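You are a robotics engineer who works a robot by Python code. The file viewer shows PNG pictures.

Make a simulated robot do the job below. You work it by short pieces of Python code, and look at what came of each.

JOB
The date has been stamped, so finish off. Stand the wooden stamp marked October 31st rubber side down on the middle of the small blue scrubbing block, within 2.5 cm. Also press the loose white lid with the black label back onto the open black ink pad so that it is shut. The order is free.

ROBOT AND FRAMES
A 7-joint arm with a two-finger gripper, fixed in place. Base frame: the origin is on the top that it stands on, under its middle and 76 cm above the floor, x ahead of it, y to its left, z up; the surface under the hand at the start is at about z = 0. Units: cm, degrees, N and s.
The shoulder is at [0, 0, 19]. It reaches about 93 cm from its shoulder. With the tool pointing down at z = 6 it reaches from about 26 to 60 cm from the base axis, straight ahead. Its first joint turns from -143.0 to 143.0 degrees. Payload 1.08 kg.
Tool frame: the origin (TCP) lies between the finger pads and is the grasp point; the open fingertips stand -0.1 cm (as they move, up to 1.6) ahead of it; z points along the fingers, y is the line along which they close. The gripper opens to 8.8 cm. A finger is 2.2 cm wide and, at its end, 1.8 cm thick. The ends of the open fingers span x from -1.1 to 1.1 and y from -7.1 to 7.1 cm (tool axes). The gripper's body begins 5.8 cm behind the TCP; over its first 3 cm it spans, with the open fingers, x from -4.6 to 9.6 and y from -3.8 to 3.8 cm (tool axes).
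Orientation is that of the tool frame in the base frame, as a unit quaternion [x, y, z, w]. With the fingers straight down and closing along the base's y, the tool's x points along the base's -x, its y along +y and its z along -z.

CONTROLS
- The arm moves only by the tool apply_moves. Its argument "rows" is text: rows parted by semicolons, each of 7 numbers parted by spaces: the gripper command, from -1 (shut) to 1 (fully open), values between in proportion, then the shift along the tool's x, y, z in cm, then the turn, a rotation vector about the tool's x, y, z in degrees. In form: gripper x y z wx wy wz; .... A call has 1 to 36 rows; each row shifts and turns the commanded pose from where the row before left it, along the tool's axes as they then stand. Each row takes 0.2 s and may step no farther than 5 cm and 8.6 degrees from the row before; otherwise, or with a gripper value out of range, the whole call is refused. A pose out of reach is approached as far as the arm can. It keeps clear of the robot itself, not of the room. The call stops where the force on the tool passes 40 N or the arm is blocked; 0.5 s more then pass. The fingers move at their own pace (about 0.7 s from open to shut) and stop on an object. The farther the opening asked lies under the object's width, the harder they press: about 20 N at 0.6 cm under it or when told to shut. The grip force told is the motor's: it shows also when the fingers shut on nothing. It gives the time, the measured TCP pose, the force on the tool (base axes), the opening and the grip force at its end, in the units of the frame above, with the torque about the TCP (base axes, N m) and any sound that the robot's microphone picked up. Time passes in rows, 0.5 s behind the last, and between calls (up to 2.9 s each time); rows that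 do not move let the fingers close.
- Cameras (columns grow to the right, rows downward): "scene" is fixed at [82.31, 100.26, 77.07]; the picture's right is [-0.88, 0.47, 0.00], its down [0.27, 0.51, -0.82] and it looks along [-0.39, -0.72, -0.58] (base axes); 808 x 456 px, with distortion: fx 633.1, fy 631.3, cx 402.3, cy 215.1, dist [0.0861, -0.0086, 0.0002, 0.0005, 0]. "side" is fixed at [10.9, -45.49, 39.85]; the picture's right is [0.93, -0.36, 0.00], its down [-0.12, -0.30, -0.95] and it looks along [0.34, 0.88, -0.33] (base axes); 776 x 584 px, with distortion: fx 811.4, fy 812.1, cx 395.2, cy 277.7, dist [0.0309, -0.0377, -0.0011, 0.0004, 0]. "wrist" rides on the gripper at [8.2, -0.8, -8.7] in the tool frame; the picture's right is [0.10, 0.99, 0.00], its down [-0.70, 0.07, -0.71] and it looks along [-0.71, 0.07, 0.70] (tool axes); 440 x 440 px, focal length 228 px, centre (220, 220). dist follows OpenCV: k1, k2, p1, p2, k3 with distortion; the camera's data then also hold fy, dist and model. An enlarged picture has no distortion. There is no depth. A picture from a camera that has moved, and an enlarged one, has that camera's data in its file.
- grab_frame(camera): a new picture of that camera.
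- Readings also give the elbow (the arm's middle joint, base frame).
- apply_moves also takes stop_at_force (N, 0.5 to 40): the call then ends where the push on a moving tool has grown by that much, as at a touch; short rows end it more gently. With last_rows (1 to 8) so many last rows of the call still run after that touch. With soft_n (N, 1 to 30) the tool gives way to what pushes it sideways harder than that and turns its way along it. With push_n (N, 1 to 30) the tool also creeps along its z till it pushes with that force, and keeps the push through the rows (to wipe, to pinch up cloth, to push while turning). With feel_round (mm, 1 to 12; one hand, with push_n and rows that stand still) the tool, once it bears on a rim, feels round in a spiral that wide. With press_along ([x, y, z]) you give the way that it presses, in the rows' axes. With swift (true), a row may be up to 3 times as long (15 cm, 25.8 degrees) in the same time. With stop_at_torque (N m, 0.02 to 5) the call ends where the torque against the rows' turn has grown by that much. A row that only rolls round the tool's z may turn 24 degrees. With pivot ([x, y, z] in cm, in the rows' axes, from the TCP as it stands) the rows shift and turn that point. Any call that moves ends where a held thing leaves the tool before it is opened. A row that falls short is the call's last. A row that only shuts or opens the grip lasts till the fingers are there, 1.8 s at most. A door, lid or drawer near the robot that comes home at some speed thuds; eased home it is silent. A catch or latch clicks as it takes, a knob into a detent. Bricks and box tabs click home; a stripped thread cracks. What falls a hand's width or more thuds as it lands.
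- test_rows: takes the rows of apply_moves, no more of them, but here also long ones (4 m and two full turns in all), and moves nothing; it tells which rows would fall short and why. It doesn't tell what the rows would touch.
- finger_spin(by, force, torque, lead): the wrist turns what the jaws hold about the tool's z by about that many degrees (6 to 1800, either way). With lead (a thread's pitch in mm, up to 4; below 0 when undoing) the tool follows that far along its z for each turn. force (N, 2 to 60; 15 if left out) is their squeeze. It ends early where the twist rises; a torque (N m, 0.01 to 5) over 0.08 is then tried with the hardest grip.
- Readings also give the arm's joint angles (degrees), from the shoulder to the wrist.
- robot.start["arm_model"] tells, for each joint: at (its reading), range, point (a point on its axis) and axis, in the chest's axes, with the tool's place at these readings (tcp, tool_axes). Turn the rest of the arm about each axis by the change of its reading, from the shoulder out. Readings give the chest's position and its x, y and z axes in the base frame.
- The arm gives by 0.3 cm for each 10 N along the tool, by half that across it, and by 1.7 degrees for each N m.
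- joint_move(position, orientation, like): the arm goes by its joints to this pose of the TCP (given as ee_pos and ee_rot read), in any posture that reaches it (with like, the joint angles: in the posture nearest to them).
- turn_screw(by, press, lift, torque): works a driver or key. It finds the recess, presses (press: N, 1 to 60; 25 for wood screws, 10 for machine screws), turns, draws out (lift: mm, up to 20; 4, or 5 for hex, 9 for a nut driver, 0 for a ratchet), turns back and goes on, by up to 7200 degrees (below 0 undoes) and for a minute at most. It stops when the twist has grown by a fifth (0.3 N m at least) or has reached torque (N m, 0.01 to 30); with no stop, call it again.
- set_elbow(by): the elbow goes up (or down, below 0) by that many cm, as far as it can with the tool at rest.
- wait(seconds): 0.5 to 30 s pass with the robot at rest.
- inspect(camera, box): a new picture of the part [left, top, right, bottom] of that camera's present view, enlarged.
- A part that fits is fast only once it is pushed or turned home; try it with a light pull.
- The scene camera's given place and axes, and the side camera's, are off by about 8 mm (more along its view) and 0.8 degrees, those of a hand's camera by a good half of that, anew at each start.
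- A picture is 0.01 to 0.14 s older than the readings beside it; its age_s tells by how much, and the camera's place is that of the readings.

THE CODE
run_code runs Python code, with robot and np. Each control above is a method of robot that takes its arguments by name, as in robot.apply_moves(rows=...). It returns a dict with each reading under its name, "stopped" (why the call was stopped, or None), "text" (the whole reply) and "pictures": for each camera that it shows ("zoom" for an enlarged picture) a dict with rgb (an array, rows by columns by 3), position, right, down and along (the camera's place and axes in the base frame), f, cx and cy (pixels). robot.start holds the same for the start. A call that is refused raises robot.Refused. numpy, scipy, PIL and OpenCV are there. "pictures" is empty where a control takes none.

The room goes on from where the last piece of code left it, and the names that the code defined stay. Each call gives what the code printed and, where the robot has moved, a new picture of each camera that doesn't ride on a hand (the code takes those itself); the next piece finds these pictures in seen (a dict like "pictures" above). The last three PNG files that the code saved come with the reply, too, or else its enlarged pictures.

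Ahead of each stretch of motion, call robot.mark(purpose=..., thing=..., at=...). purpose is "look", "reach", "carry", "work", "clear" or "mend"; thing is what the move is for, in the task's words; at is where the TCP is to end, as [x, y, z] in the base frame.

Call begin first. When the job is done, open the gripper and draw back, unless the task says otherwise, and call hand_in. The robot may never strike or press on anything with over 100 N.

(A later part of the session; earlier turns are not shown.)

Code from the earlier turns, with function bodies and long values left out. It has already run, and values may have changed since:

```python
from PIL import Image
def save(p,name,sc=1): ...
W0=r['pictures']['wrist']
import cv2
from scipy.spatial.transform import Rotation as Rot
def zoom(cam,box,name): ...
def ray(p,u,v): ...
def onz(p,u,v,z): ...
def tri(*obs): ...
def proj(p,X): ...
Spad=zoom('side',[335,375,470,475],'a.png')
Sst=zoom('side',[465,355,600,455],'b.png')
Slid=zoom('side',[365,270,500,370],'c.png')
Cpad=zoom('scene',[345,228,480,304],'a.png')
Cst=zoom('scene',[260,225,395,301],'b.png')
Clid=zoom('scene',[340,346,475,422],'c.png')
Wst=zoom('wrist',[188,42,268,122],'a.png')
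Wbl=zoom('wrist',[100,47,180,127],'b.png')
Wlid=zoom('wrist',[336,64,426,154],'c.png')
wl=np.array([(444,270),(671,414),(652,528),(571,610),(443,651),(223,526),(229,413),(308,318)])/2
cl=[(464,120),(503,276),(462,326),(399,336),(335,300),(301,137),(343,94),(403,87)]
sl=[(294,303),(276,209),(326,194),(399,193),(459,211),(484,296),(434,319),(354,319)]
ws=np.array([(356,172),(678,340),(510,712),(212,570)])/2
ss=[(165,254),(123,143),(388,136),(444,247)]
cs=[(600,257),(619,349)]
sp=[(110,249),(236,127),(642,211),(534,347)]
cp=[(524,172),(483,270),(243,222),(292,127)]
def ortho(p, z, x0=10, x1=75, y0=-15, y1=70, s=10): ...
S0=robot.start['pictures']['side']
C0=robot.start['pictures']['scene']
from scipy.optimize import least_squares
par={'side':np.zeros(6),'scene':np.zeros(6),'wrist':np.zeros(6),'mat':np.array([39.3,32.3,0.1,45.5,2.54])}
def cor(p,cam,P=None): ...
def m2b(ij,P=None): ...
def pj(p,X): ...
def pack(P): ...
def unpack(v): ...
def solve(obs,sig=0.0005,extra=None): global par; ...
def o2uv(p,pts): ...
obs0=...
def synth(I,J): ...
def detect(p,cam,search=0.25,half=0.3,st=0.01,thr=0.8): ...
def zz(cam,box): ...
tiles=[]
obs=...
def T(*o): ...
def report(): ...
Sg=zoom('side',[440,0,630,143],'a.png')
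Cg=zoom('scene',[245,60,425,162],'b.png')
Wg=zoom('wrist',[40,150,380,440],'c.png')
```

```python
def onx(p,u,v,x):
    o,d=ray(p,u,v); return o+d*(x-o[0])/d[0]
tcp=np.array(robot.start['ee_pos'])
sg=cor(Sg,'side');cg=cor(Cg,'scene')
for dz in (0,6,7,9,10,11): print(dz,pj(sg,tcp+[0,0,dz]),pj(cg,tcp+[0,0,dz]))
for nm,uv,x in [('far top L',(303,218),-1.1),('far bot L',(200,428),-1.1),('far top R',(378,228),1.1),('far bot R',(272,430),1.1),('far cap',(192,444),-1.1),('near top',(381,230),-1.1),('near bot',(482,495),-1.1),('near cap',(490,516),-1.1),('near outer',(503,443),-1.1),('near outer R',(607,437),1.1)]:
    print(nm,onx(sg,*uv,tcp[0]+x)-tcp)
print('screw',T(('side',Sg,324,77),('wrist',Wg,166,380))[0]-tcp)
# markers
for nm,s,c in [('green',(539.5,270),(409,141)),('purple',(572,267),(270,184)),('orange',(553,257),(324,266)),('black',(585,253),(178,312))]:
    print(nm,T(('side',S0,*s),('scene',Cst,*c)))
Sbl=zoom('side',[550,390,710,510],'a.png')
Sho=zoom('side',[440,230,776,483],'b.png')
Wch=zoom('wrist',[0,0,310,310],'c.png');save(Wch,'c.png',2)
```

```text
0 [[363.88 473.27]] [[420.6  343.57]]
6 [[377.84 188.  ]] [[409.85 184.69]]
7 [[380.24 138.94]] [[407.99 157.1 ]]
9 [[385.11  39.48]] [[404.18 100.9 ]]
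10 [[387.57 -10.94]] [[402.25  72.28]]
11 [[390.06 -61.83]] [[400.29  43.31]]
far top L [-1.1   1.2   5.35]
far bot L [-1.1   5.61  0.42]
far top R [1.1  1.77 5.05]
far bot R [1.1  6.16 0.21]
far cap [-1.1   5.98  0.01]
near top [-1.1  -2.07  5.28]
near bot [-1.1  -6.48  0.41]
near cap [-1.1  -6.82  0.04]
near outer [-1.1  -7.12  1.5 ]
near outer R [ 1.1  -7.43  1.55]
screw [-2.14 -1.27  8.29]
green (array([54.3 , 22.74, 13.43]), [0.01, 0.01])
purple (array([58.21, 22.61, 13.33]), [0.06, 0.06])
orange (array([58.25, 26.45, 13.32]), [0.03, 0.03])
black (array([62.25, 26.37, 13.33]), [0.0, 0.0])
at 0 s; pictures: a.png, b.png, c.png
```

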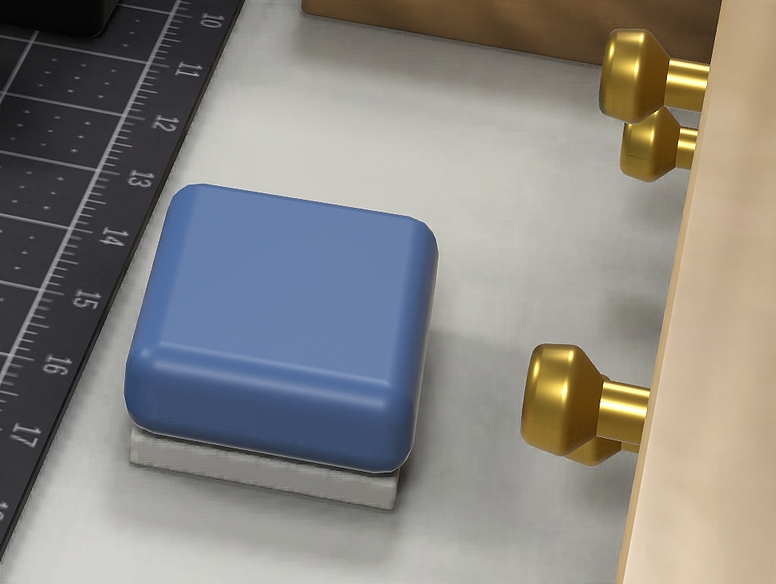

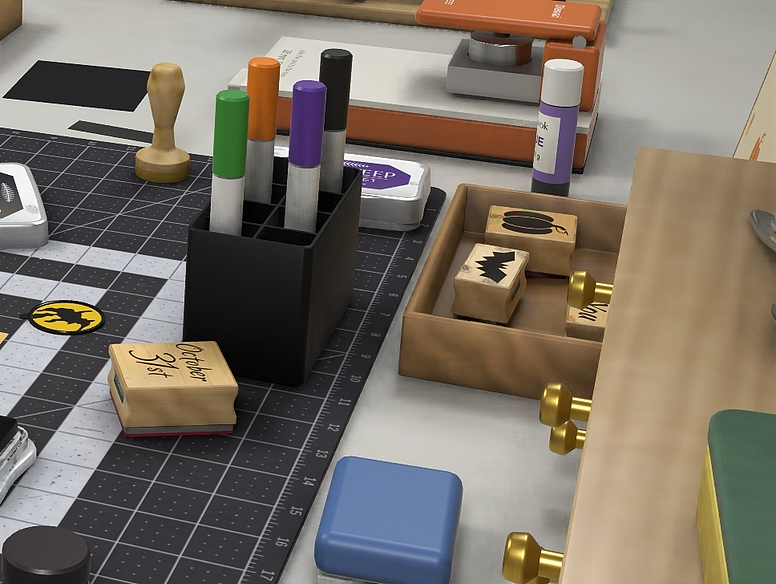

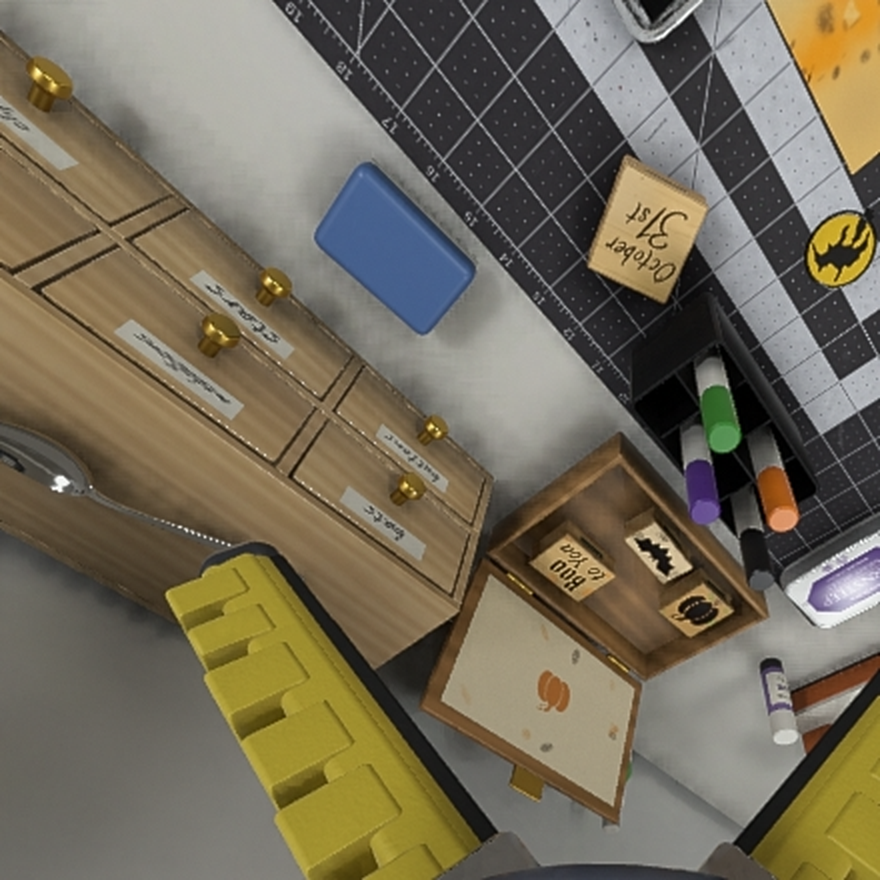

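```python
wg=cor(Wg,'wrist')
for nm,uv in [('L top',(350,505)),('L bot',(150,245)),('R top',(568,513)),('R bot',(752,292)),('L out',(47,283)),('R out',(839,337))]:
    print(nm,onx(wg,uv[0]/2,uv[1]/2,tcp[0]-1.1)-tcp, onx(Wg,uv[0]/2,uv[1]/2,tcp[0]-1.1)-tcp)
print('L out tri',T(('wrist',Wg,47/2,283/2),('side',Sg,503,443)),tcp)
# block: white felt corners
for uv in [(130,464),(395,510)]: print('felt side',onz(cor(Sbl,'side'),*uv,0))
for uv in [(199,227),(334,244)]: print('felt scene',onz(cor(Cst,'scene'),*uv,0))
for uv in [(347,96),(752,508)]: print('felt wrist',onz(cor(Wbl,'wrist'),uv[0]/2,uv[1]/2,0))
print('block top centre',T(('side',Sbl,291,283),('scene',Cst,297,120),('wrist',Wbl,428/2,462/2)))
print('knob hi',T(('side',Sbl,556,397),('wrist',Wch,220/2,330/2)))
print('knob lo',T(('side',Sbl,590,421),('wrist',Wch,275/2,283/2)))
print('knob2 hi',T(('side',Sbl,628,75),('wrist',Wch,411/2,487/2)))
print('chest top corner',T(('side',Sho,638,149),('wrist',Wch,459/2,606/2)))
print('holder top',T(('side',Sho,188,230),('scene',Cst,487,297)),T(('side',Sho,312,248),('wrist',Wch,632/2,417/2)))
for uv in [(303,387),(183,345)]: print('holder base',onz(cor(Sho,'side'),*uv,0.15))
print(onz(cor(Wst,'wrist'),684/2,668/2,.15))
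Sf=zoom('side',[472,30,606,130],'a.png')
Cf=zoom('scene',[270,85,405,161],'b.png')
Sor=zoom('side',[360,465,520,584],'c.png')
```

```text
L top [-1.1  -1.55  5.41] [-1.1  -1.67  5.21]
L bot [-1.1  -5.97  0.46] [-1.1  -5.74  0.63]
R top [-1.1   1.43  5.37] [-1.1   1.09  5.18]
R bot [-1.1   5.81  0.44] [-1.1   5.17  0.62]
L out [-1.1  -7.24  1.67] [-1.1  -6.92  1.74]
R out [-1.1   7.15  1.54] [-1.1   6.41  1.64]
L out tri (array([48.  , 10.43, 31.6 ]), [0.08, 0.08]) [49.12 17.67 30.02]
felt side [48.06  4.8   0.  ]
felt side [51.56  1.88  0.  ]
felt scene [55.96  7.2   0.  ]
felt scene [52.5  10.06  0.  ]
felt wrist [48.16  5.01  0.  ]
felt wrist [52.49  9.92  0.  ]
block top centre (array([51.93,  5.99,  2.07]), [0.18, 0.05, 0.18])
knob hi (array([53.64, -1.6 ,  4.78]), [1.83, 1.83])
knob lo (array([53.68, -0.27,  2.57]), [0.02, 0.02])
knob2 hi (array([61.87,  6.86,  5.14]), [1.76, 1.76])
chest top corner (array([65.94, 10.22, 13.29]), [0.08, 0.08])
holder top (array([52.36, 22.67,  7.08]), [0.01, 0.01]) (array([56.75, 18.97,  7.02]), [0.19, 0.19])
holder base [56.53 18.86  0.15]
holder base [53.62 24.73  0.15]
[52.5  22.88  0.15]
at 0 s; pictures: a.png, b.png, c.png
```

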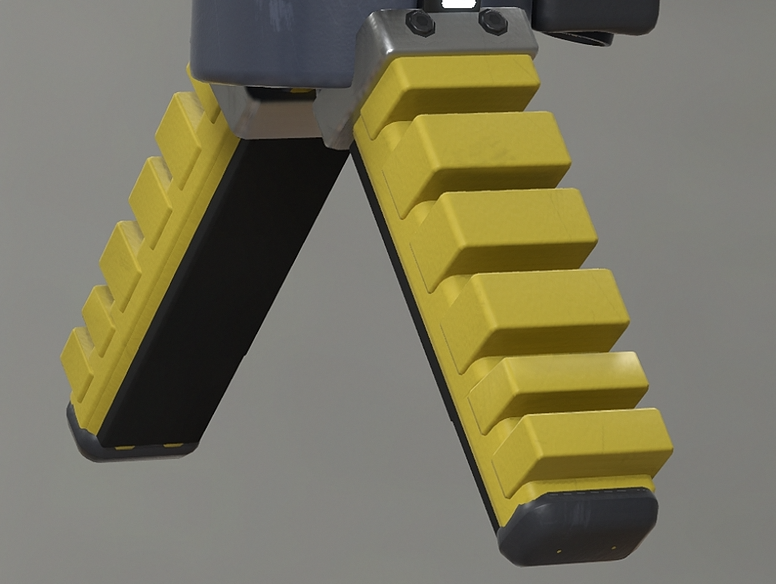

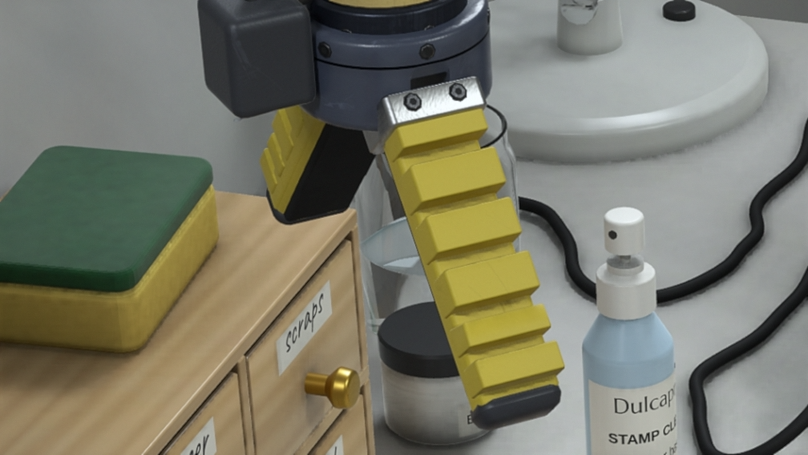

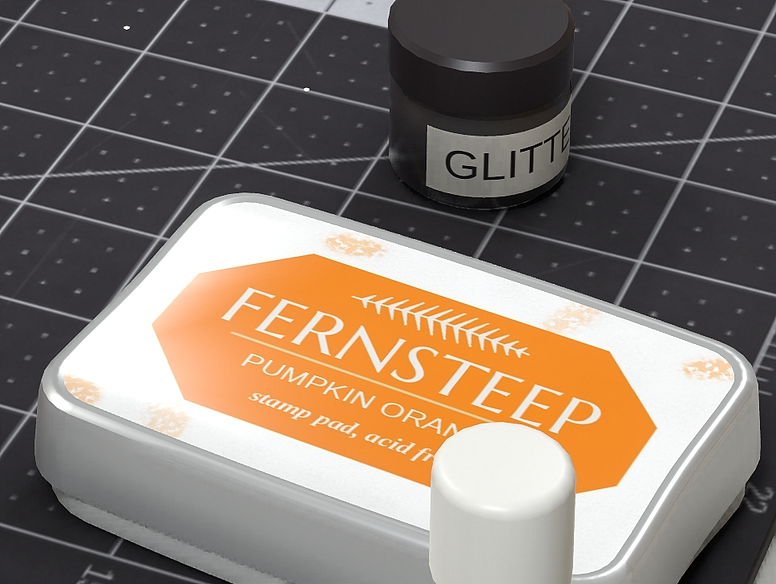

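```python
from scipy.spatial.transform import Slerp
def Rt(cam_deg,lean=0):
    a=np.radians(cam_deg); x=np.array([np.cos(a),np.sin(a),0]); z=np.array([0,0,-1.]); y=np.cross(z,x)
    return Rot.from_matrix(np.stack([x,y,z],1))*Rot.from_rotvec([0,-np.radians(lean),0])   # lean>0: fingers point away from the camera side
def rel(p0,R0,p1,R1):
    return np.r_[R0.inv().apply(np.array(p1,float)-p0),np.degrees((R0.inv()*R1).as_rotvec())]
def rows_of(p,R,poses):
    out=[]
    for g,p1,R1 in poses:
        out.append(' '.join('%.4f'%v for v in np.r_[g,rel(p,R,p1,R1)])); p=np.array(p1,float);R=R1
    return '; '.join(out)
cmd_p=np.array(robot.start['ee_pos'],float);cmd_R=Rot.from_quat(robot.start['ee_rot'])
print(Rt(251.7,20).apply([0,0,1]))
base=[(0.3,[49.6,18.86,15],Rt(252.4)),(0.3,[49.6,18.86,2.2],Rt(252.4)),(0,[49.6,18.86,7],Rt(252.4)),(0,[52,6,7],Rt(233)),(0,[52,6,4.3],Rt(233)),(0,[50,8,14],Rt(233)),(0,[45,25,14],Rt(245))]
for lean in (0,5,10,15,20,25):
    ps=base+[(1,[51.3,43.6,7],Rt(251.7,lean)),(1,[51.3,43.6,1.5],Rt(251.7,lean)),(1,[51.3,43.6,6],Rt(251.7,lean)),(1,[37.4,19.2,6],Rt(313.8,lean)),(1,[37.4,19.2,1.5],Rt(313.8,lean))]
    print(lean,robot.test_rows(rows=rows_of(cmd_p,cmd_R,ps))['text'])
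```

```text
[ 0.11  0.32 -0.94]
0 would fall short: row 8, 9, 10, 11 (row 8: the arm can't take that pose from this posture; short by 8.5 cm and 2.0 degrees; another posture of the arm reaches the last pose)
5 would fall short: row 8, 9, 10, 11 (row 8: the arm can't take that pose from this posture; short by 7.2 cm and 3.0 degrees; another posture of the arm reaches the last pose)
10 would fall short: row 8, 9, 10, 11 (row 8: the arm can't take that pose from this posture; short by 5.6 cm and 3.0 degrees; another posture of the arm reaches the last pose)
15 would fall short: row 8, 9, 10 (row 8: the arm can't take that pose from this posture; short by 3.9 cm and 3.0 degrees; another posture of the arm reaches the last pose)
20 would fall short: row 8, 9, 10 (row 8: the arm can't take that pose from this posture; short by 1.7 cm and 2.0 degrees; another posture of the arm reaches the last pose)
25 would fall short: row 9 (row 9: the arm can't take that pose from this posture; short by 1.8 cm and 0.0 degrees; another posture of the arm reaches the last pose)
at 0 s; pictures: scene, side
```

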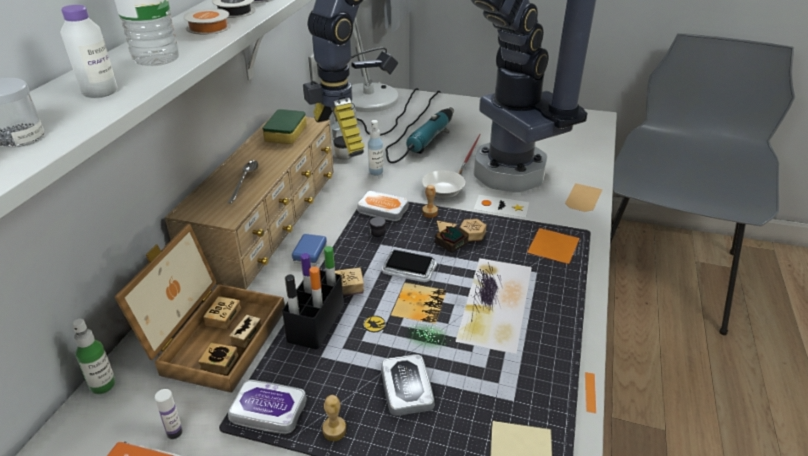

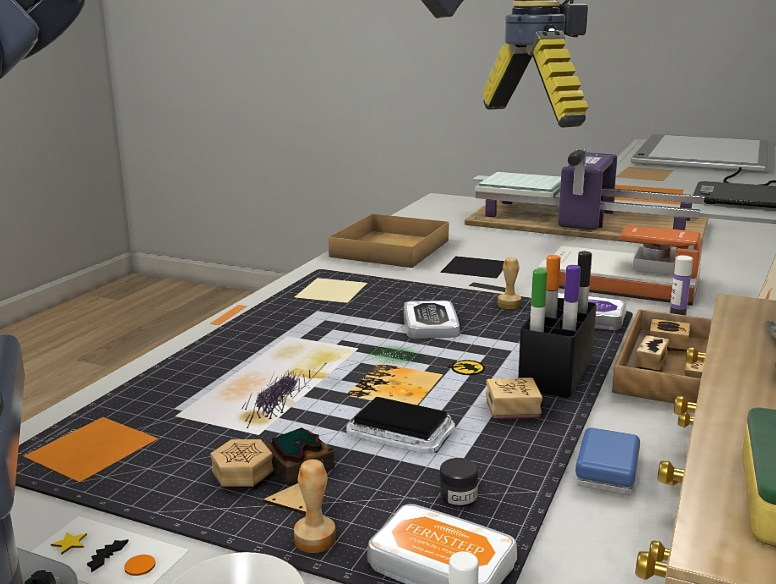

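```python
from scipy.interpolate import PchipInterpolator
def G(w): return float(np.clip(w/4.4-1,-1,1))
cmd_g=1.0
def plan(wps,v=3.2,w=7.0,nmin=2,start=None):
    g0,p0,R0=start or (cmd_g,cmd_p,cmd_R)
    gs=[g0]+[a[0] for a in wps]; ps=np.array([p0]+[a[1] for a in wps],float); Rs=[R0]+[a[2] for a in wps]
    rv=np.array([(R0.inv()*r).as_rotvec() for r in Rs])
    d=[max(np.linalg.norm(ps[i+1]-ps[i])/v,np.degrees((Rs[i].inv()*Rs[i+1]).magnitude())/w,1e-3) for i in range(len(wps))]
    s=np.r_[0,np.cumsum(d)]; f=PchipInterpolator(s,np.c_[gs,ps,rv])
    n=max(nmin,int(np.ceil(s[-1]+1.5)))
    while True:
        k=np.arange(n)+.5; vel=np.minimum(1,np.minimum(k,n-k)/2.0); t=np.cumsum(vel)/vel.sum()*s[-1]
        out=[(float(np.clip(a[0],-1,1)),a[1:4],R0*Rot.from_rotvec(a[4:])) for a in f(t)]
        al=[(g0,p0,R0)]+out
        if all(np.linalg.norm(b[1]-a[1])<4.8 and np.degrees((a[2].inv()*b[2]).magnitude())<8.4 for a,b in zip(al,al[1:])): return out
        n+=1
def run(poses,**kw):
    global cmd_p,cmd_R,cmd_g,last
    last=robot.apply_moves(rows=rows_of(cmd_p,cmd_R,poses),**kw)
    cmd_g,cmd_p,cmd_R=poses[-1]; cmd_p=np.array(cmd_p,float)
    print(last['text'])
    print('cmd',cmd_p,'err',np.array(last['ee_pos'])-cmd_p,np.degrees((Rot.from_quat(last['ee_rot'])*cmd_R.inv()).as_rotvec()))
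    return last
def dirv(a): return np.array([np.cos(np.radians(a)),np.sin(np.radians(a)),0])
gp=np.array([49.6,18.86,2.15])+0.55*dirv(162.4)
robot.mark(purpose='reach',thing='wooden stamp marked October 31st',at=gp.round(2).tolist())
ps=plan([(G(5.6),[gp[0],gp[1],8.5],Rt(162.4))]);print(len(ps))
run(ps)
W1=robot.grab_frame(camera='wrist')['pictures']['wrist'];save(W1,'a.png',2)
S1=zoom('side',[400,200,680,420],'b.png')
C1=zoom('scene',[245,165,485,300],'c.png')
```

```text
9
time_s: 2.2
ee_pos: [49.16, 19.03, 8.56]
ee_rot: [0.154, 0.988, -0.002, -0.003]
ft_force: [-0.2, -0.7, 0.7]
wrist_torque: [0.01, 0.01, 0.0]
finger_gap: 5.75
grasp_force: 3.7
joint angles: [-21.5, 22.6, 0.3, 13.6, -0.4, 19.4, 38.8]
elbow: [35.78, 13.93, 41.74]
joints allow a turn about the tool's z of: [130.0, -210.0]
chest position: [0.14, -0.05, 27.39]
chest axes: [[1.0, 0.0, 0.0], [0.0, 1.0, 0.0], [0.0, 0.0, 1.0]]
cmd [49.08 19.03  8.5 ] err [0.08 0.   0.06] [-0.17  0.37 -0.12]
at 2 s; pictures: scene, side, a.png, b.png, c.png
```

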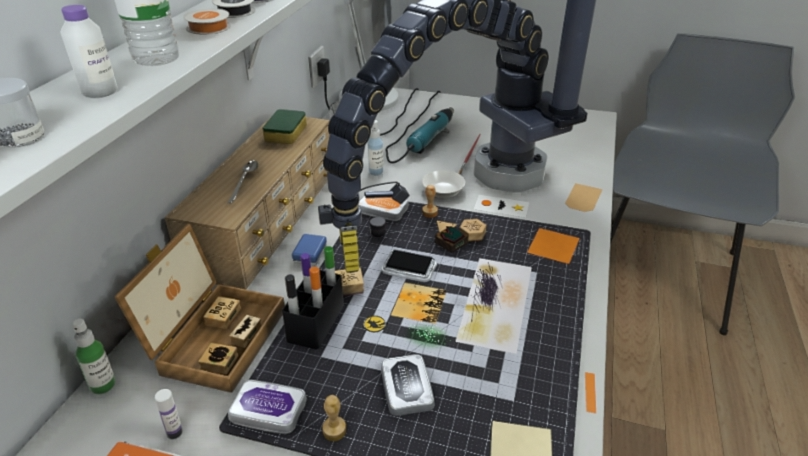

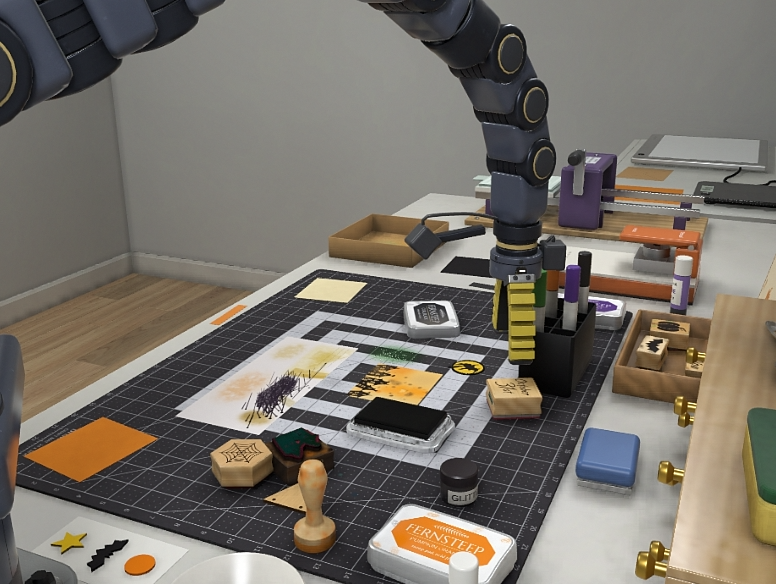

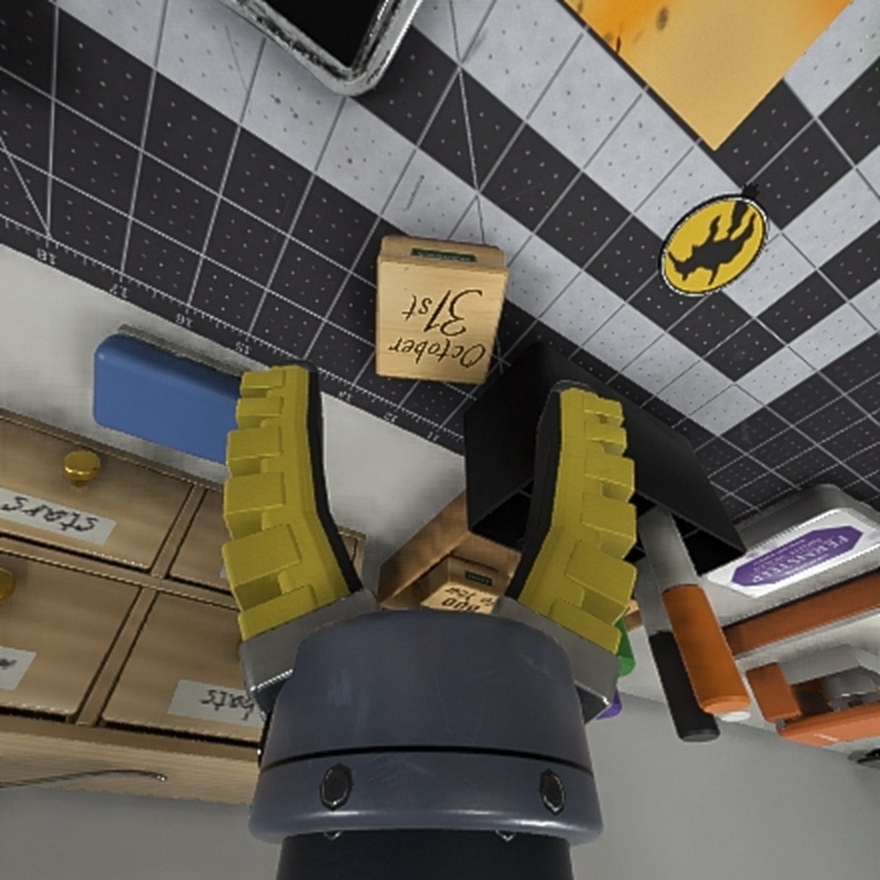

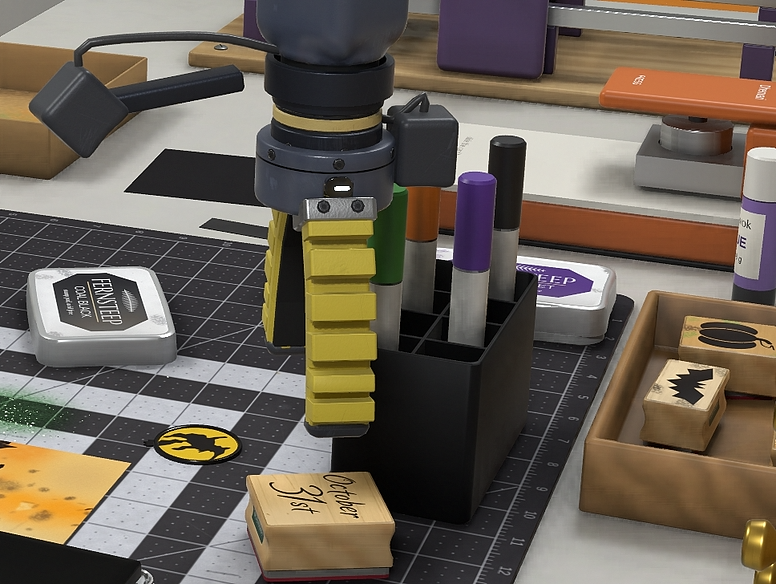

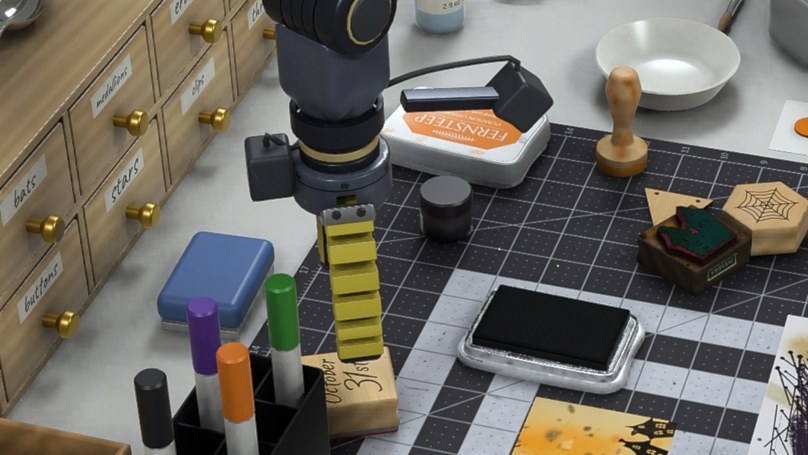

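```python
def meas(r=None):
    r=r or last; return np.array(r['ee_pos'],float),Rot.from_quat(r['ee_rot'])
def tool_x(p,cam,u,v,x,r=None):
    P,R=meas(r); o,d=ray(cor(p,cam),u,v); o=R.inv().apply(o-P); d=R.inv().apply(d); return o+d*(x-o[0])/d[0]
r1=last
t1=[('wrist',zz('wrist',[x,0,x+180,180])) for x in (0,130,260)]
o1=[o for o in (detect(p,c,search=0.2) for c,p in t1) if len(o[2])]
for c,p,ij,uv in o1:
    print(len(ij),np.median([onz(cor(p,c),*q,par['mat'][2]) for q in uv]-m2b(ij),axis=0))
obs_all=obs+o1
solve(obs_all,sig=0.003); report()
for uv in [(361,590),(330,513),(324,440),(318,372),(243,372),(506,595),(551,520),(557,455),(560,393),(620,403)]:
    print(uv,tool_x(W1,'wrist',uv[0]/2,uv[1]/2,1.1))
Wa=zoom('wrist',[110,100,330,320],'a.png');save(Wa,'a.png',2)
```

```text
9 [-0.13  0.01  0.  ]
8 [-0.1  0.1  0. ]
7 [-0.06  0.21  0.  ]
side [0.313, 0.021, 0.153, 0.739, 0.258, 0.291] +- [0.08 0.17 0.11 0.28 0.22 0.28]
scene [0.375, 0.068, 0.311, -0.208, 0.441, 0.96] +- [0.12 0.16 0.15 0.32 0.26 0.34]
wrist [0.157, -0.024, -0.0, 0.502, 0.056, -0.293] +- [0.12 0.14 0.14 0.17 0.15 0.17]
mat [39.091, 32.138, 0.21, 45.093, 2.527] +- [0.13 0.16 0.18 0.18 0.01]
side 193 mrad med/90 [0.15 0.23]
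scene 266 mrad med/90 [0.18 0.31]
wrist 131 mrad med/90 [0.54 1.25]
lid [51.47 43.84  1.58] 71.70272731906013 [1.5  1.64 1.58 1.58 1.58 1.6  1.58 1.57]
stamp [[46.83 17.88  2.65]
 [48.16 22.04  2.64]
 [52.74 20.6   2.6 ]
 [51.39 16.42  2.61]] [49.78 19.23  2.62] -17.58371238484803 4.794775588430626 4.374689141011031
pad [[33.24 20.64  1.86]
 [36.74 24.09  1.83]
 [42.07 18.59  1.85]
 [38.53 15.09  1.84]] [37.64 19.6   1.85] 133.87020660503194 7.666941782545465 4.946100047353823
(361, 590) [ 1.1  -1.03 -5.35]
(330, 513) [ 1.1  -1.81 -3.81]
(324, 440) [ 1.1  -2.27 -1.87]
(318, 372) [ 1.1  -2.85  0.56]
(243, 372) [ 1.1  -4.67  0.31]
(506, 595) [ 1.1   1.49 -5.32]
(551, 520) [ 1.1   2.59 -3.66]
(557, 455) [ 1.1   3.06 -1.81]
(560, 393) [1.1  3.57 0.51]
(620, 403) [1.1  5.18 0.29]
at 2 s; pictures: a.png
```

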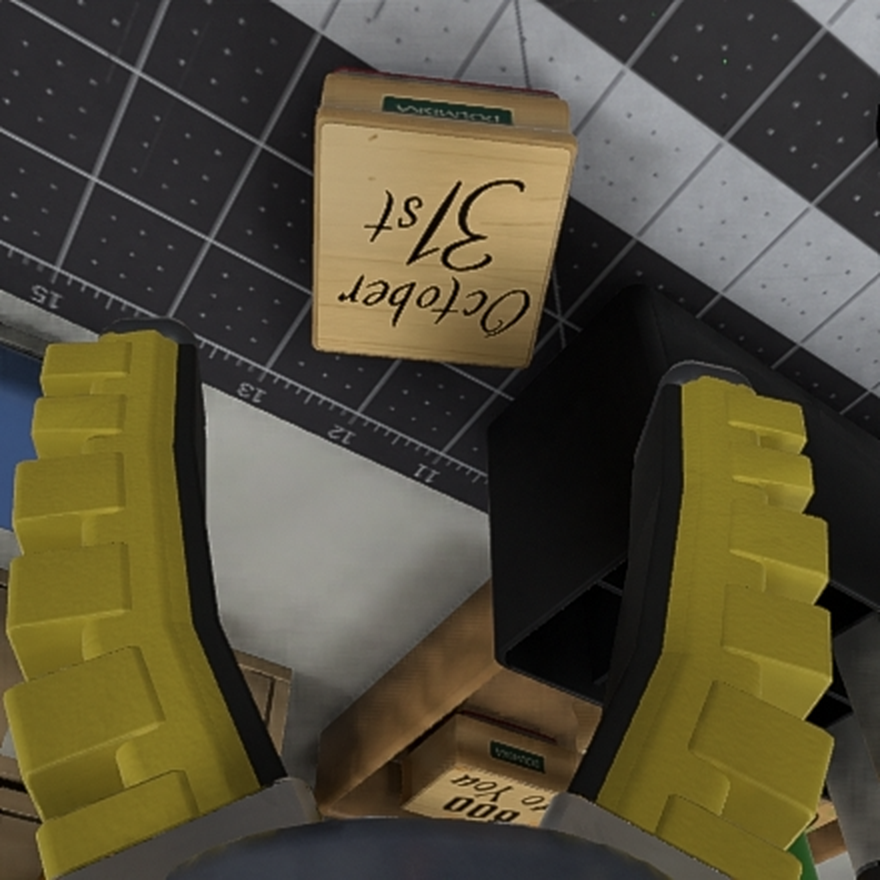

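```python
solve(obs)
def locate(tl,search=0.2):
    # camera correction for one wrist view, from the mat grid
    oo=[o for o in (detect(p,'wrist',search=search) for c,p in tl) if len(o[2])]
    def res(v):
        P=dict(par);P['wrist']=v
        return np.concatenate([((pj(cor(p,'wrist',P),m2b(ij))-uv)/p['f']/0.001).ravel() for c,p,ij,uv in oo]+[(v-par['wrist'])/[.5,.5,.5,.3,.3,.3]])
    s=least_squares(res,par['wrist'],loss='soft_l1'); print('n',sum(len(o[2]) for o in oo),'res',np.percentile(abs(s.fun),[50,90]))
    return s.x
def true_tcp(p,v,r=None):
    P,R=meas(r); Q=dict(par);Q['wrist']=v
    a=cor(p,'wrist');b=cor(p,'wrist',Q)
    M=lambda q:np.stack([q['right'],q['down'],q['along']],1)
    dR=Rot.from_matrix(M(b)@M(a).T)
    Pt=b['position']+dR.apply(P-a['position'])
    print('true tcp',Pt,'minus read',Pt-P,'rot',np.degrees(dR.as_rotvec()))
    return Pt,dR*R
v1=locate(t1);par['w1']=v1
Pt,Rr=true_tcp(W1,v1)
for uv in [(361,590),(330,513),(324,440),(318,372),(243,372),(506,595),(551,520),(557,455),(560,393),(620,403)]:
    print(uv,tool_x(W1,'wrist',uv[0]/2,uv[1]/2,1.1))
for uv in [(315,117),(578,142),(531,368),(312,350)]: print(onz(cor(Wa,'w1'),uv[0]/2,uv[1]/2,2.55))
print('holder corner',Rr.inv().apply(onz(cor(Wa,'w1'),637/2,284/2,.15)-Pt))
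print('stamp',Rr.inv().apply(np.array([49.6,18.86,2.57])-Pt))
for dz in (0,-7,-9): print(pj(cor(S1,'side'),Pt+Rr.apply([0,0,dz])),pj(cor(C1,'scene'),Pt+Rr.apply([0,0,dz])))
for q in ([0,-4.4,.8],[0,-4.4,1.2],[0,3.3,1.2],[0,4.4,0.8],[0,4.4,1.2]): print(q,pj(cor(S1,'side'),Pt+Rr.apply(q)),pj(cor(C1,'scene'),Pt+Rr.apply(q)))
```

```text
side [0.336, -0.011, 0.184, 0.699, 0.41, -0.568] +- [0.01 0.16 0.06 0.33 0.19 0.45]
scene [0.466, 0.1, 0.308, -0.233, 0.362, 0.7] +- [0.02 0.14 0.1  0.36 0.23 0.55]
wrist [0.057, -0.167, -0.075, 0.249, -0.037, -0.708] +- [0.03 0.12 0.12 0.25 0.22 0.26]
mat [38.853, 31.839, 0.152, 45.088, 2.542] +- [0.26 0.26 0.2  0.17 0.01]
side 193 mrad med/90 [0.07 0.2 ]
scene 266 mrad med/90 [0.08 0.24]
wrist 107 mrad med/90 [0.32 0.77]
n 24 res [0.31 1.3 ]
true tcp [49.33 18.92  8.35] minus read [ 0.17 -0.11 -0.21] rot [-0.07  0.07  0.03]
(361, 590) [ 1.1  -1.36 -5.43]
(330, 513) [ 1.1  -2.18 -3.83]
(324, 440) [ 1.1  -2.66 -1.8 ]
(318, 372) [ 1.1  -3.27  0.72]
(243, 372) [ 1.1  -5.17  0.45]
(506, 595) [ 1.1   1.27 -5.39]
(551, 520) [ 1.1   2.41 -3.66]
(557, 455) [ 1.1   2.89 -1.74]
(560, 393) [1.1  3.42 0.68]
(620, 403) [1.1  5.1  0.45]
[46.62 17.45  2.55]
[47.94 21.73  2.55]
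[52.6  20.28  2.55]
[51.25 15.94  2.55]
holder corner [-2.    4.76  8.16]
stamp [-0.31  0.06  5.78]
[[318.31 359.18]] [[347.16 291.17]]
[[327.59 180.96]] [[339.1  180.92]]
[[330.34 128.2 ]] [[336.68 147.87]]
[0, -4.4, 0.8] [[342.14 426.98]] [[338.21 252.65]]
[0, -4.4, 1.2] [[341.56 437.26]] [[338.66 258.57]]
[0, 3.3, 1.2] [[299.79 355.53]] [[356.28 349.46]]
[0, 4.4, 0.8] [[294.86 335.59]] [[358.53 357.21]]
[0, 4.4, 1.2] [[294.41 345.  ]] [[358.96 363.3 ]]
at 2 s; pictures: none, as the robot has not moved
```

```python
gp=np.array([49.05,19.08,2.25])
robot.mark(purpose='reach',thing='wooden stamp marked October 31st',at=gp.tolist())
ps=plan([(G(5.6),gp,Rt(162.4))],v=2.0)
ps+=[(G(3.5),gp,Rt(162.4))]
run(ps)
W2=zoom('wrist',[110,100,330,320],'a.png');save(W2,'a.png',2)
S2=zoom('side',[430,300,610,440],'b.png')
```

```text
time_s: 4.2
ee_pos: [49.22, 18.84, 3.93]
ee_rot: [0.161, 0.987, -0.027, 0.0]
ft_force: [0.7, 0.9, 5.1]
wrist_torque: [-0.15, 0.05, -0.02]
finger_gap: 4.42
grasp_force: 2.5
joint angles: [-21.4, 25.0, -0.5, 12.5, -2.9, 18.9, 42.5]
elbow: [36.29, 14.74, 37.94]
joints allow a turn about the tool's z of: [140.0, -230.0]
chest position: [0.14, -0.05, 27.39]
chest axes: [[1.0, 0.0, 0.0001], [0.0, 1.0, 0.0], [-0.0001, 0.0, 1.0]]
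stops so far: 1, the hardest at 42 N
stopped in row 6: the force on the tool passed its limit at 42 N (the readings are from after the stop); the commanded pose is now the measured one
cmd [49.05 19.08  2.25] err [ 0.17 -0.24  1.68] [-3.06  0.47 -0.93]
at 4 s; hardest force stop 42 N; pictures: scene, side, a.png, b.png
```

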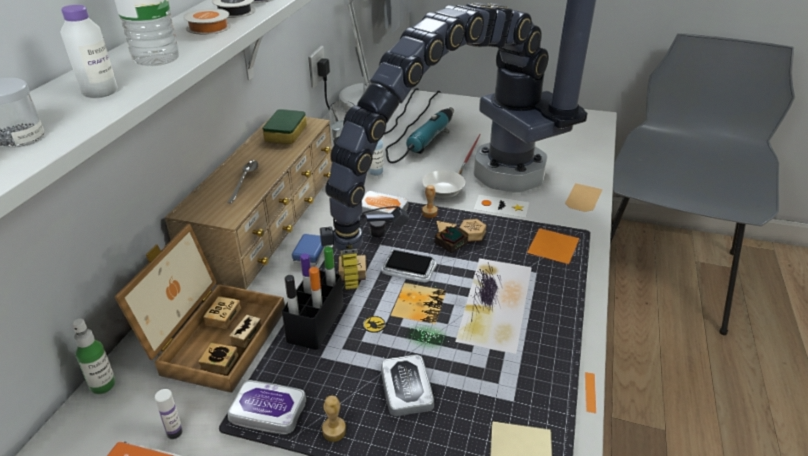

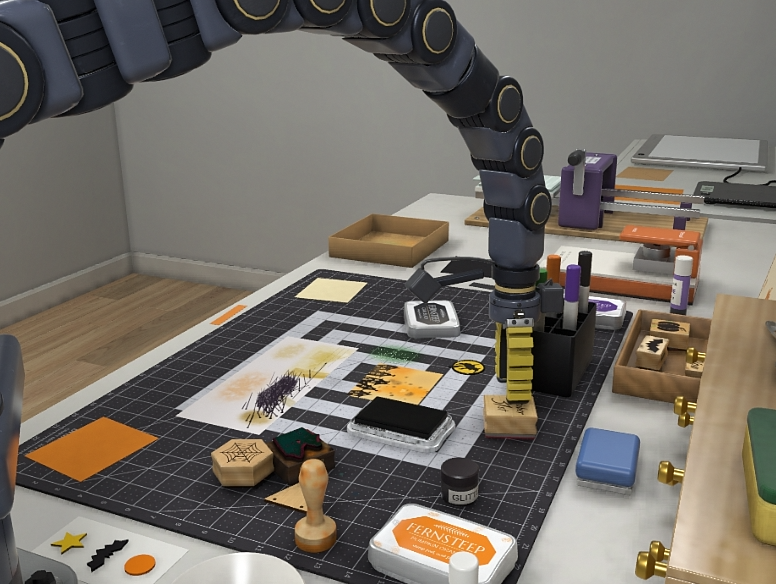

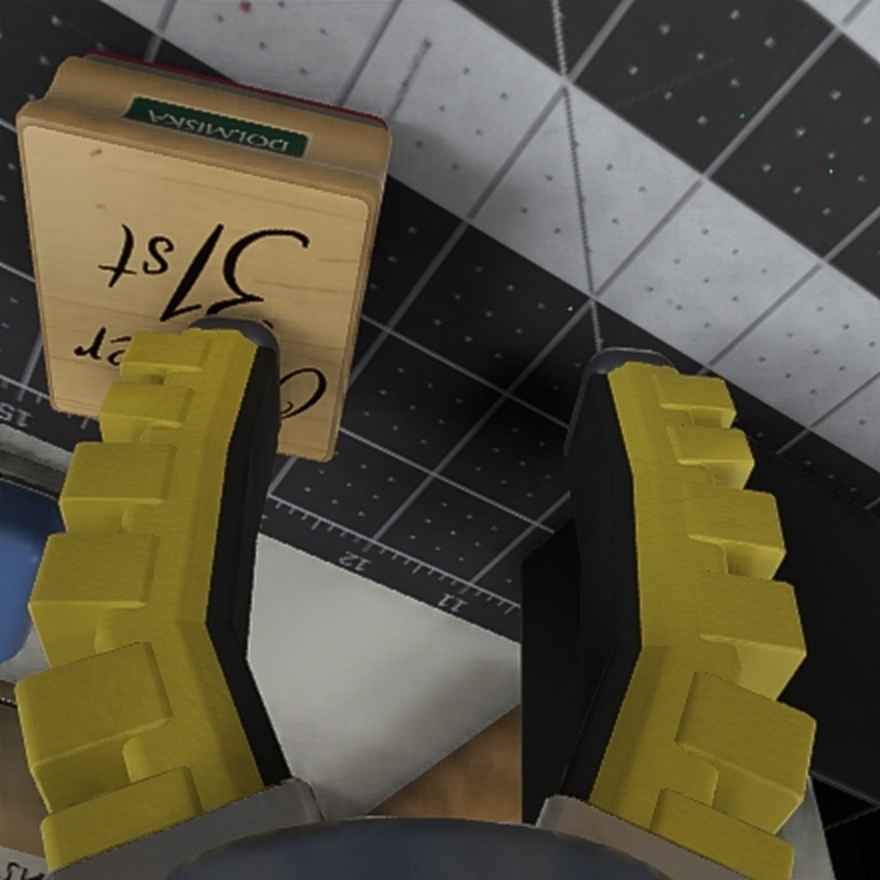

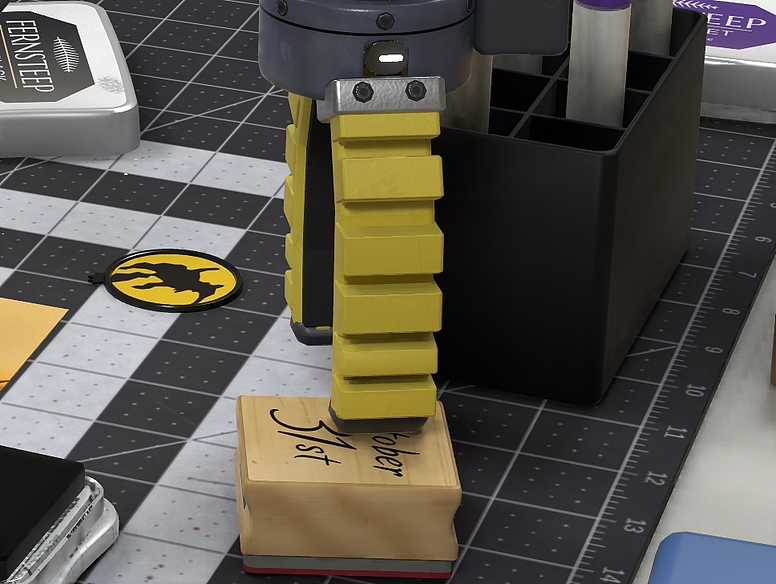

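```python
cmd_p,cmd_R=meas()
s2=[(246,484),(238,396),(440,400),(461,489)]
w2=[(16,118),(381,193),(332,462),(50,409)]
t2=[('wrist',zz('wrist',[x,y,x+180,y+180])) for x,y in ((0,0),(130,0),(260,0),(260,80))]
par['w2']=locate(t2);true_tcp(W2,par['w2'])
St=[]
for a,b in zip(s2,w2):
    X=T(('side',S2,*a),('w2',W2,b[0]/2,b[1]/2));print(X,onz(cor(S2,'side'),*a,2.55));St.append(X[0])
St=np.array(St);d=St[3]-St[0]+St[2]-St[1];e=St[1]-St[0]+St[2]-St[3]
print(St.mean(0),np.degrees(np.arctan2(d[1],d[0])),np.degrees(np.arctan2(e[1],e[0])))
for n,c,p in (('a','side',S0),('b','scene',C0)):
    df=np.abs(seen[c]['rgb'].astype(int)-p['rgb'].astype(int)).clip(0,85)*3
    Image.fromarray(df.astype(np.uint8)).save(n+'.png')
for uv in [(262,788),(205,622),(228,455),(255,347),(592,805),(640,648),(634,487),(609,375)]:
    print(uv,tool_x(W2,'wrist',uv[0]/2,uv[1]/2,1.1))
C2=zoom('scene',[270,215,440,311],'c.png')
```

```text
n 20 res [0.79 1.76]
true tcp [49.23 18.68  3.83] minus read [ 0.01 -0.16 -0.1 ] rot [ 0.11  0.15 -0.12]
(array([44.19, 14.53,  2.59]), [0.02, 0.02]) [44.24 14.6   2.55]
(array([46.05, 18.6 ,  2.52]), [0.05, 0.05]) [46.09 18.58  2.55]
(array([50.43, 16.57,  2.56]), [0.03, 0.03]) [50.48 16.61  2.55]
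(array([48.55, 12.48,  2.59]), [0.05, 0.05]) [48.66 12.59  2.55]
[47.3  15.55  2.57] -25.047088930540834 65.35729973977578
(262, 788) [ 1.1  -1.59 -5.66]
(205, 622) [ 1.1  -2.39 -3.96]
(228, 455) [ 1.1  -2.56 -1.58]
(255, 347) [ 1.1  -2.55  0.51]
(592, 805) [ 1.1   1.31 -5.66]
(640, 648) [ 1.1   2.01 -3.94]
(634, 487) [ 1.1  2.3 -1.6]
(609, 375) [1.1  2.27 0.55]
at 4 s; pictures: a.png, b.png, c.png
```

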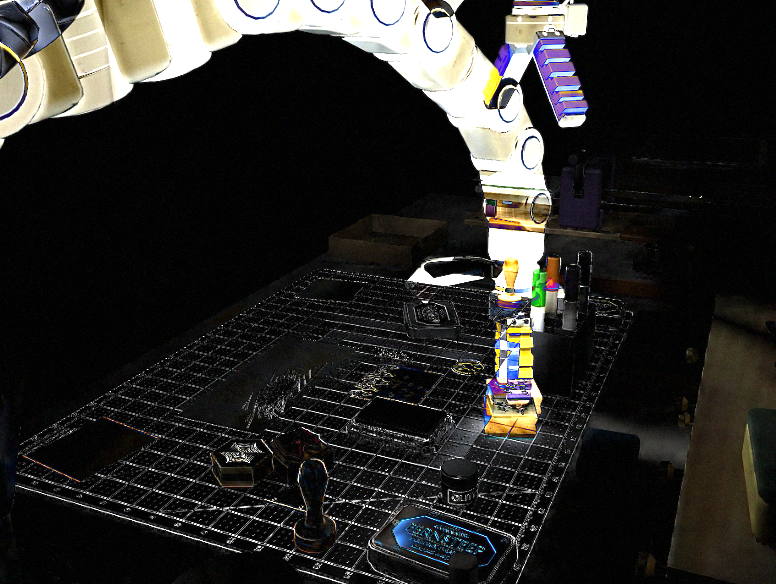

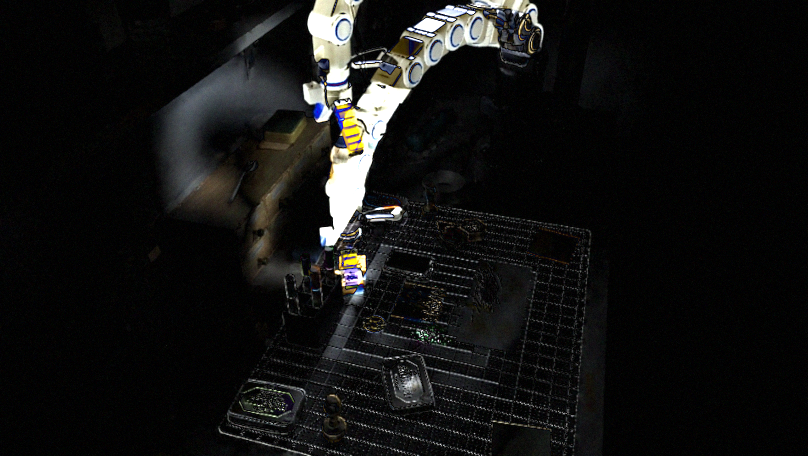

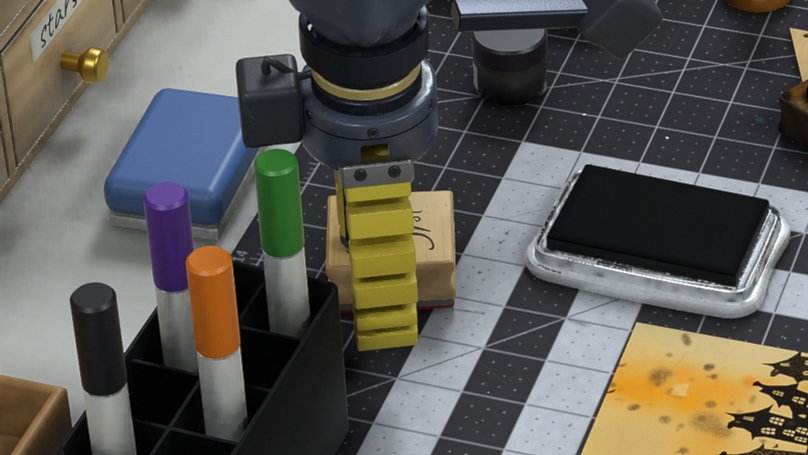

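```python
def refit_mat():
    tl=[('side',zz('side',[x,y,x+240,y+180])) for x in (0,200,400) for y in (250,400)]+[('scene',zz('scene',[x,y,x+205,y+115])) for x in (215,400) for y in (195,270,340)]
    oo=[o for o in (detect(p,c,search=0.2) for c,p in tl) if len(o[2])]
    m0=par['mat'].copy()
    def mk(v): m=m0.copy();m[[0,1,3]]+=v;return m
    def res(v):
        P=dict(par);P['mat']=mk(v)
        return np.concatenate([((pj(cor(p,c),m2b(ij,P))-uv)/p['f']/0.0003).ravel() for c,p,ij,uv in oo])
    s=least_squares(res,np.zeros(3),loss='soft_l1');par['mat']=mk(s.x);print('mat shift',s.x,len(s.fun)//2,np.percentile(abs(s.fun),[50,90]))
refit_mat()
gp=np.array([47.2,15.68,2.25])
robot.mark(purpose='mend',thing='wooden stamp marked October 31st',at=gp.tolist())
cmd_g=G(4.4)
ps=plan([(G(5.4),cmd_p+[-0.2,-0.3,1.3],Rt(161)),(G(6.0),[gp[0],gp[1],5.3],Rt(155.2))],v=1.6)
run(ps)
W3=zoom('wrist',[110,100,330,320],'a.png');save(W3,'a.png',2)
S3=zoom('side',[430,310,610,450],'b.png')
C3=zoom('scene',[270,215,440,311],'c.png')
```

```text
mat shift [0.08 0.05 0.03] 418 [0.15 0.62]
time_s: 5.5
ee_pos: [47.07, 15.47, 5.17]
ee_rot: [0.214, 0.977, 0.008, -0.001]
ft_force: [0.4, 0.5, 0.2]
wrist_torque: [-0.02, 0.0, 0.0]
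finger_gap: 6.01
grasp_force: 3.3
joint angles: [-19.7, 22.0, 1.7, 17.2, -0.8, 15.0, 41.9]
elbow: [35.67, 11.41, 40.78]
joints allow a turn about the tool's z of: [130.0, -210.0]
chest position: [0.14, -0.05, 27.39]
chest axes: [[1.0, 0.0, 0.0], [0.0, 1.0, 0.0], [0.0, 0.0, 1.0]]
stops so far: 1, the hardest at 42 N
cmd [47.2  15.68  5.3 ] err [-0.13 -0.21 -0.13] [ 0.92 -0.08  0.09]
at 6 s; pictures: scene, side, a.png, b.png, c.png
```

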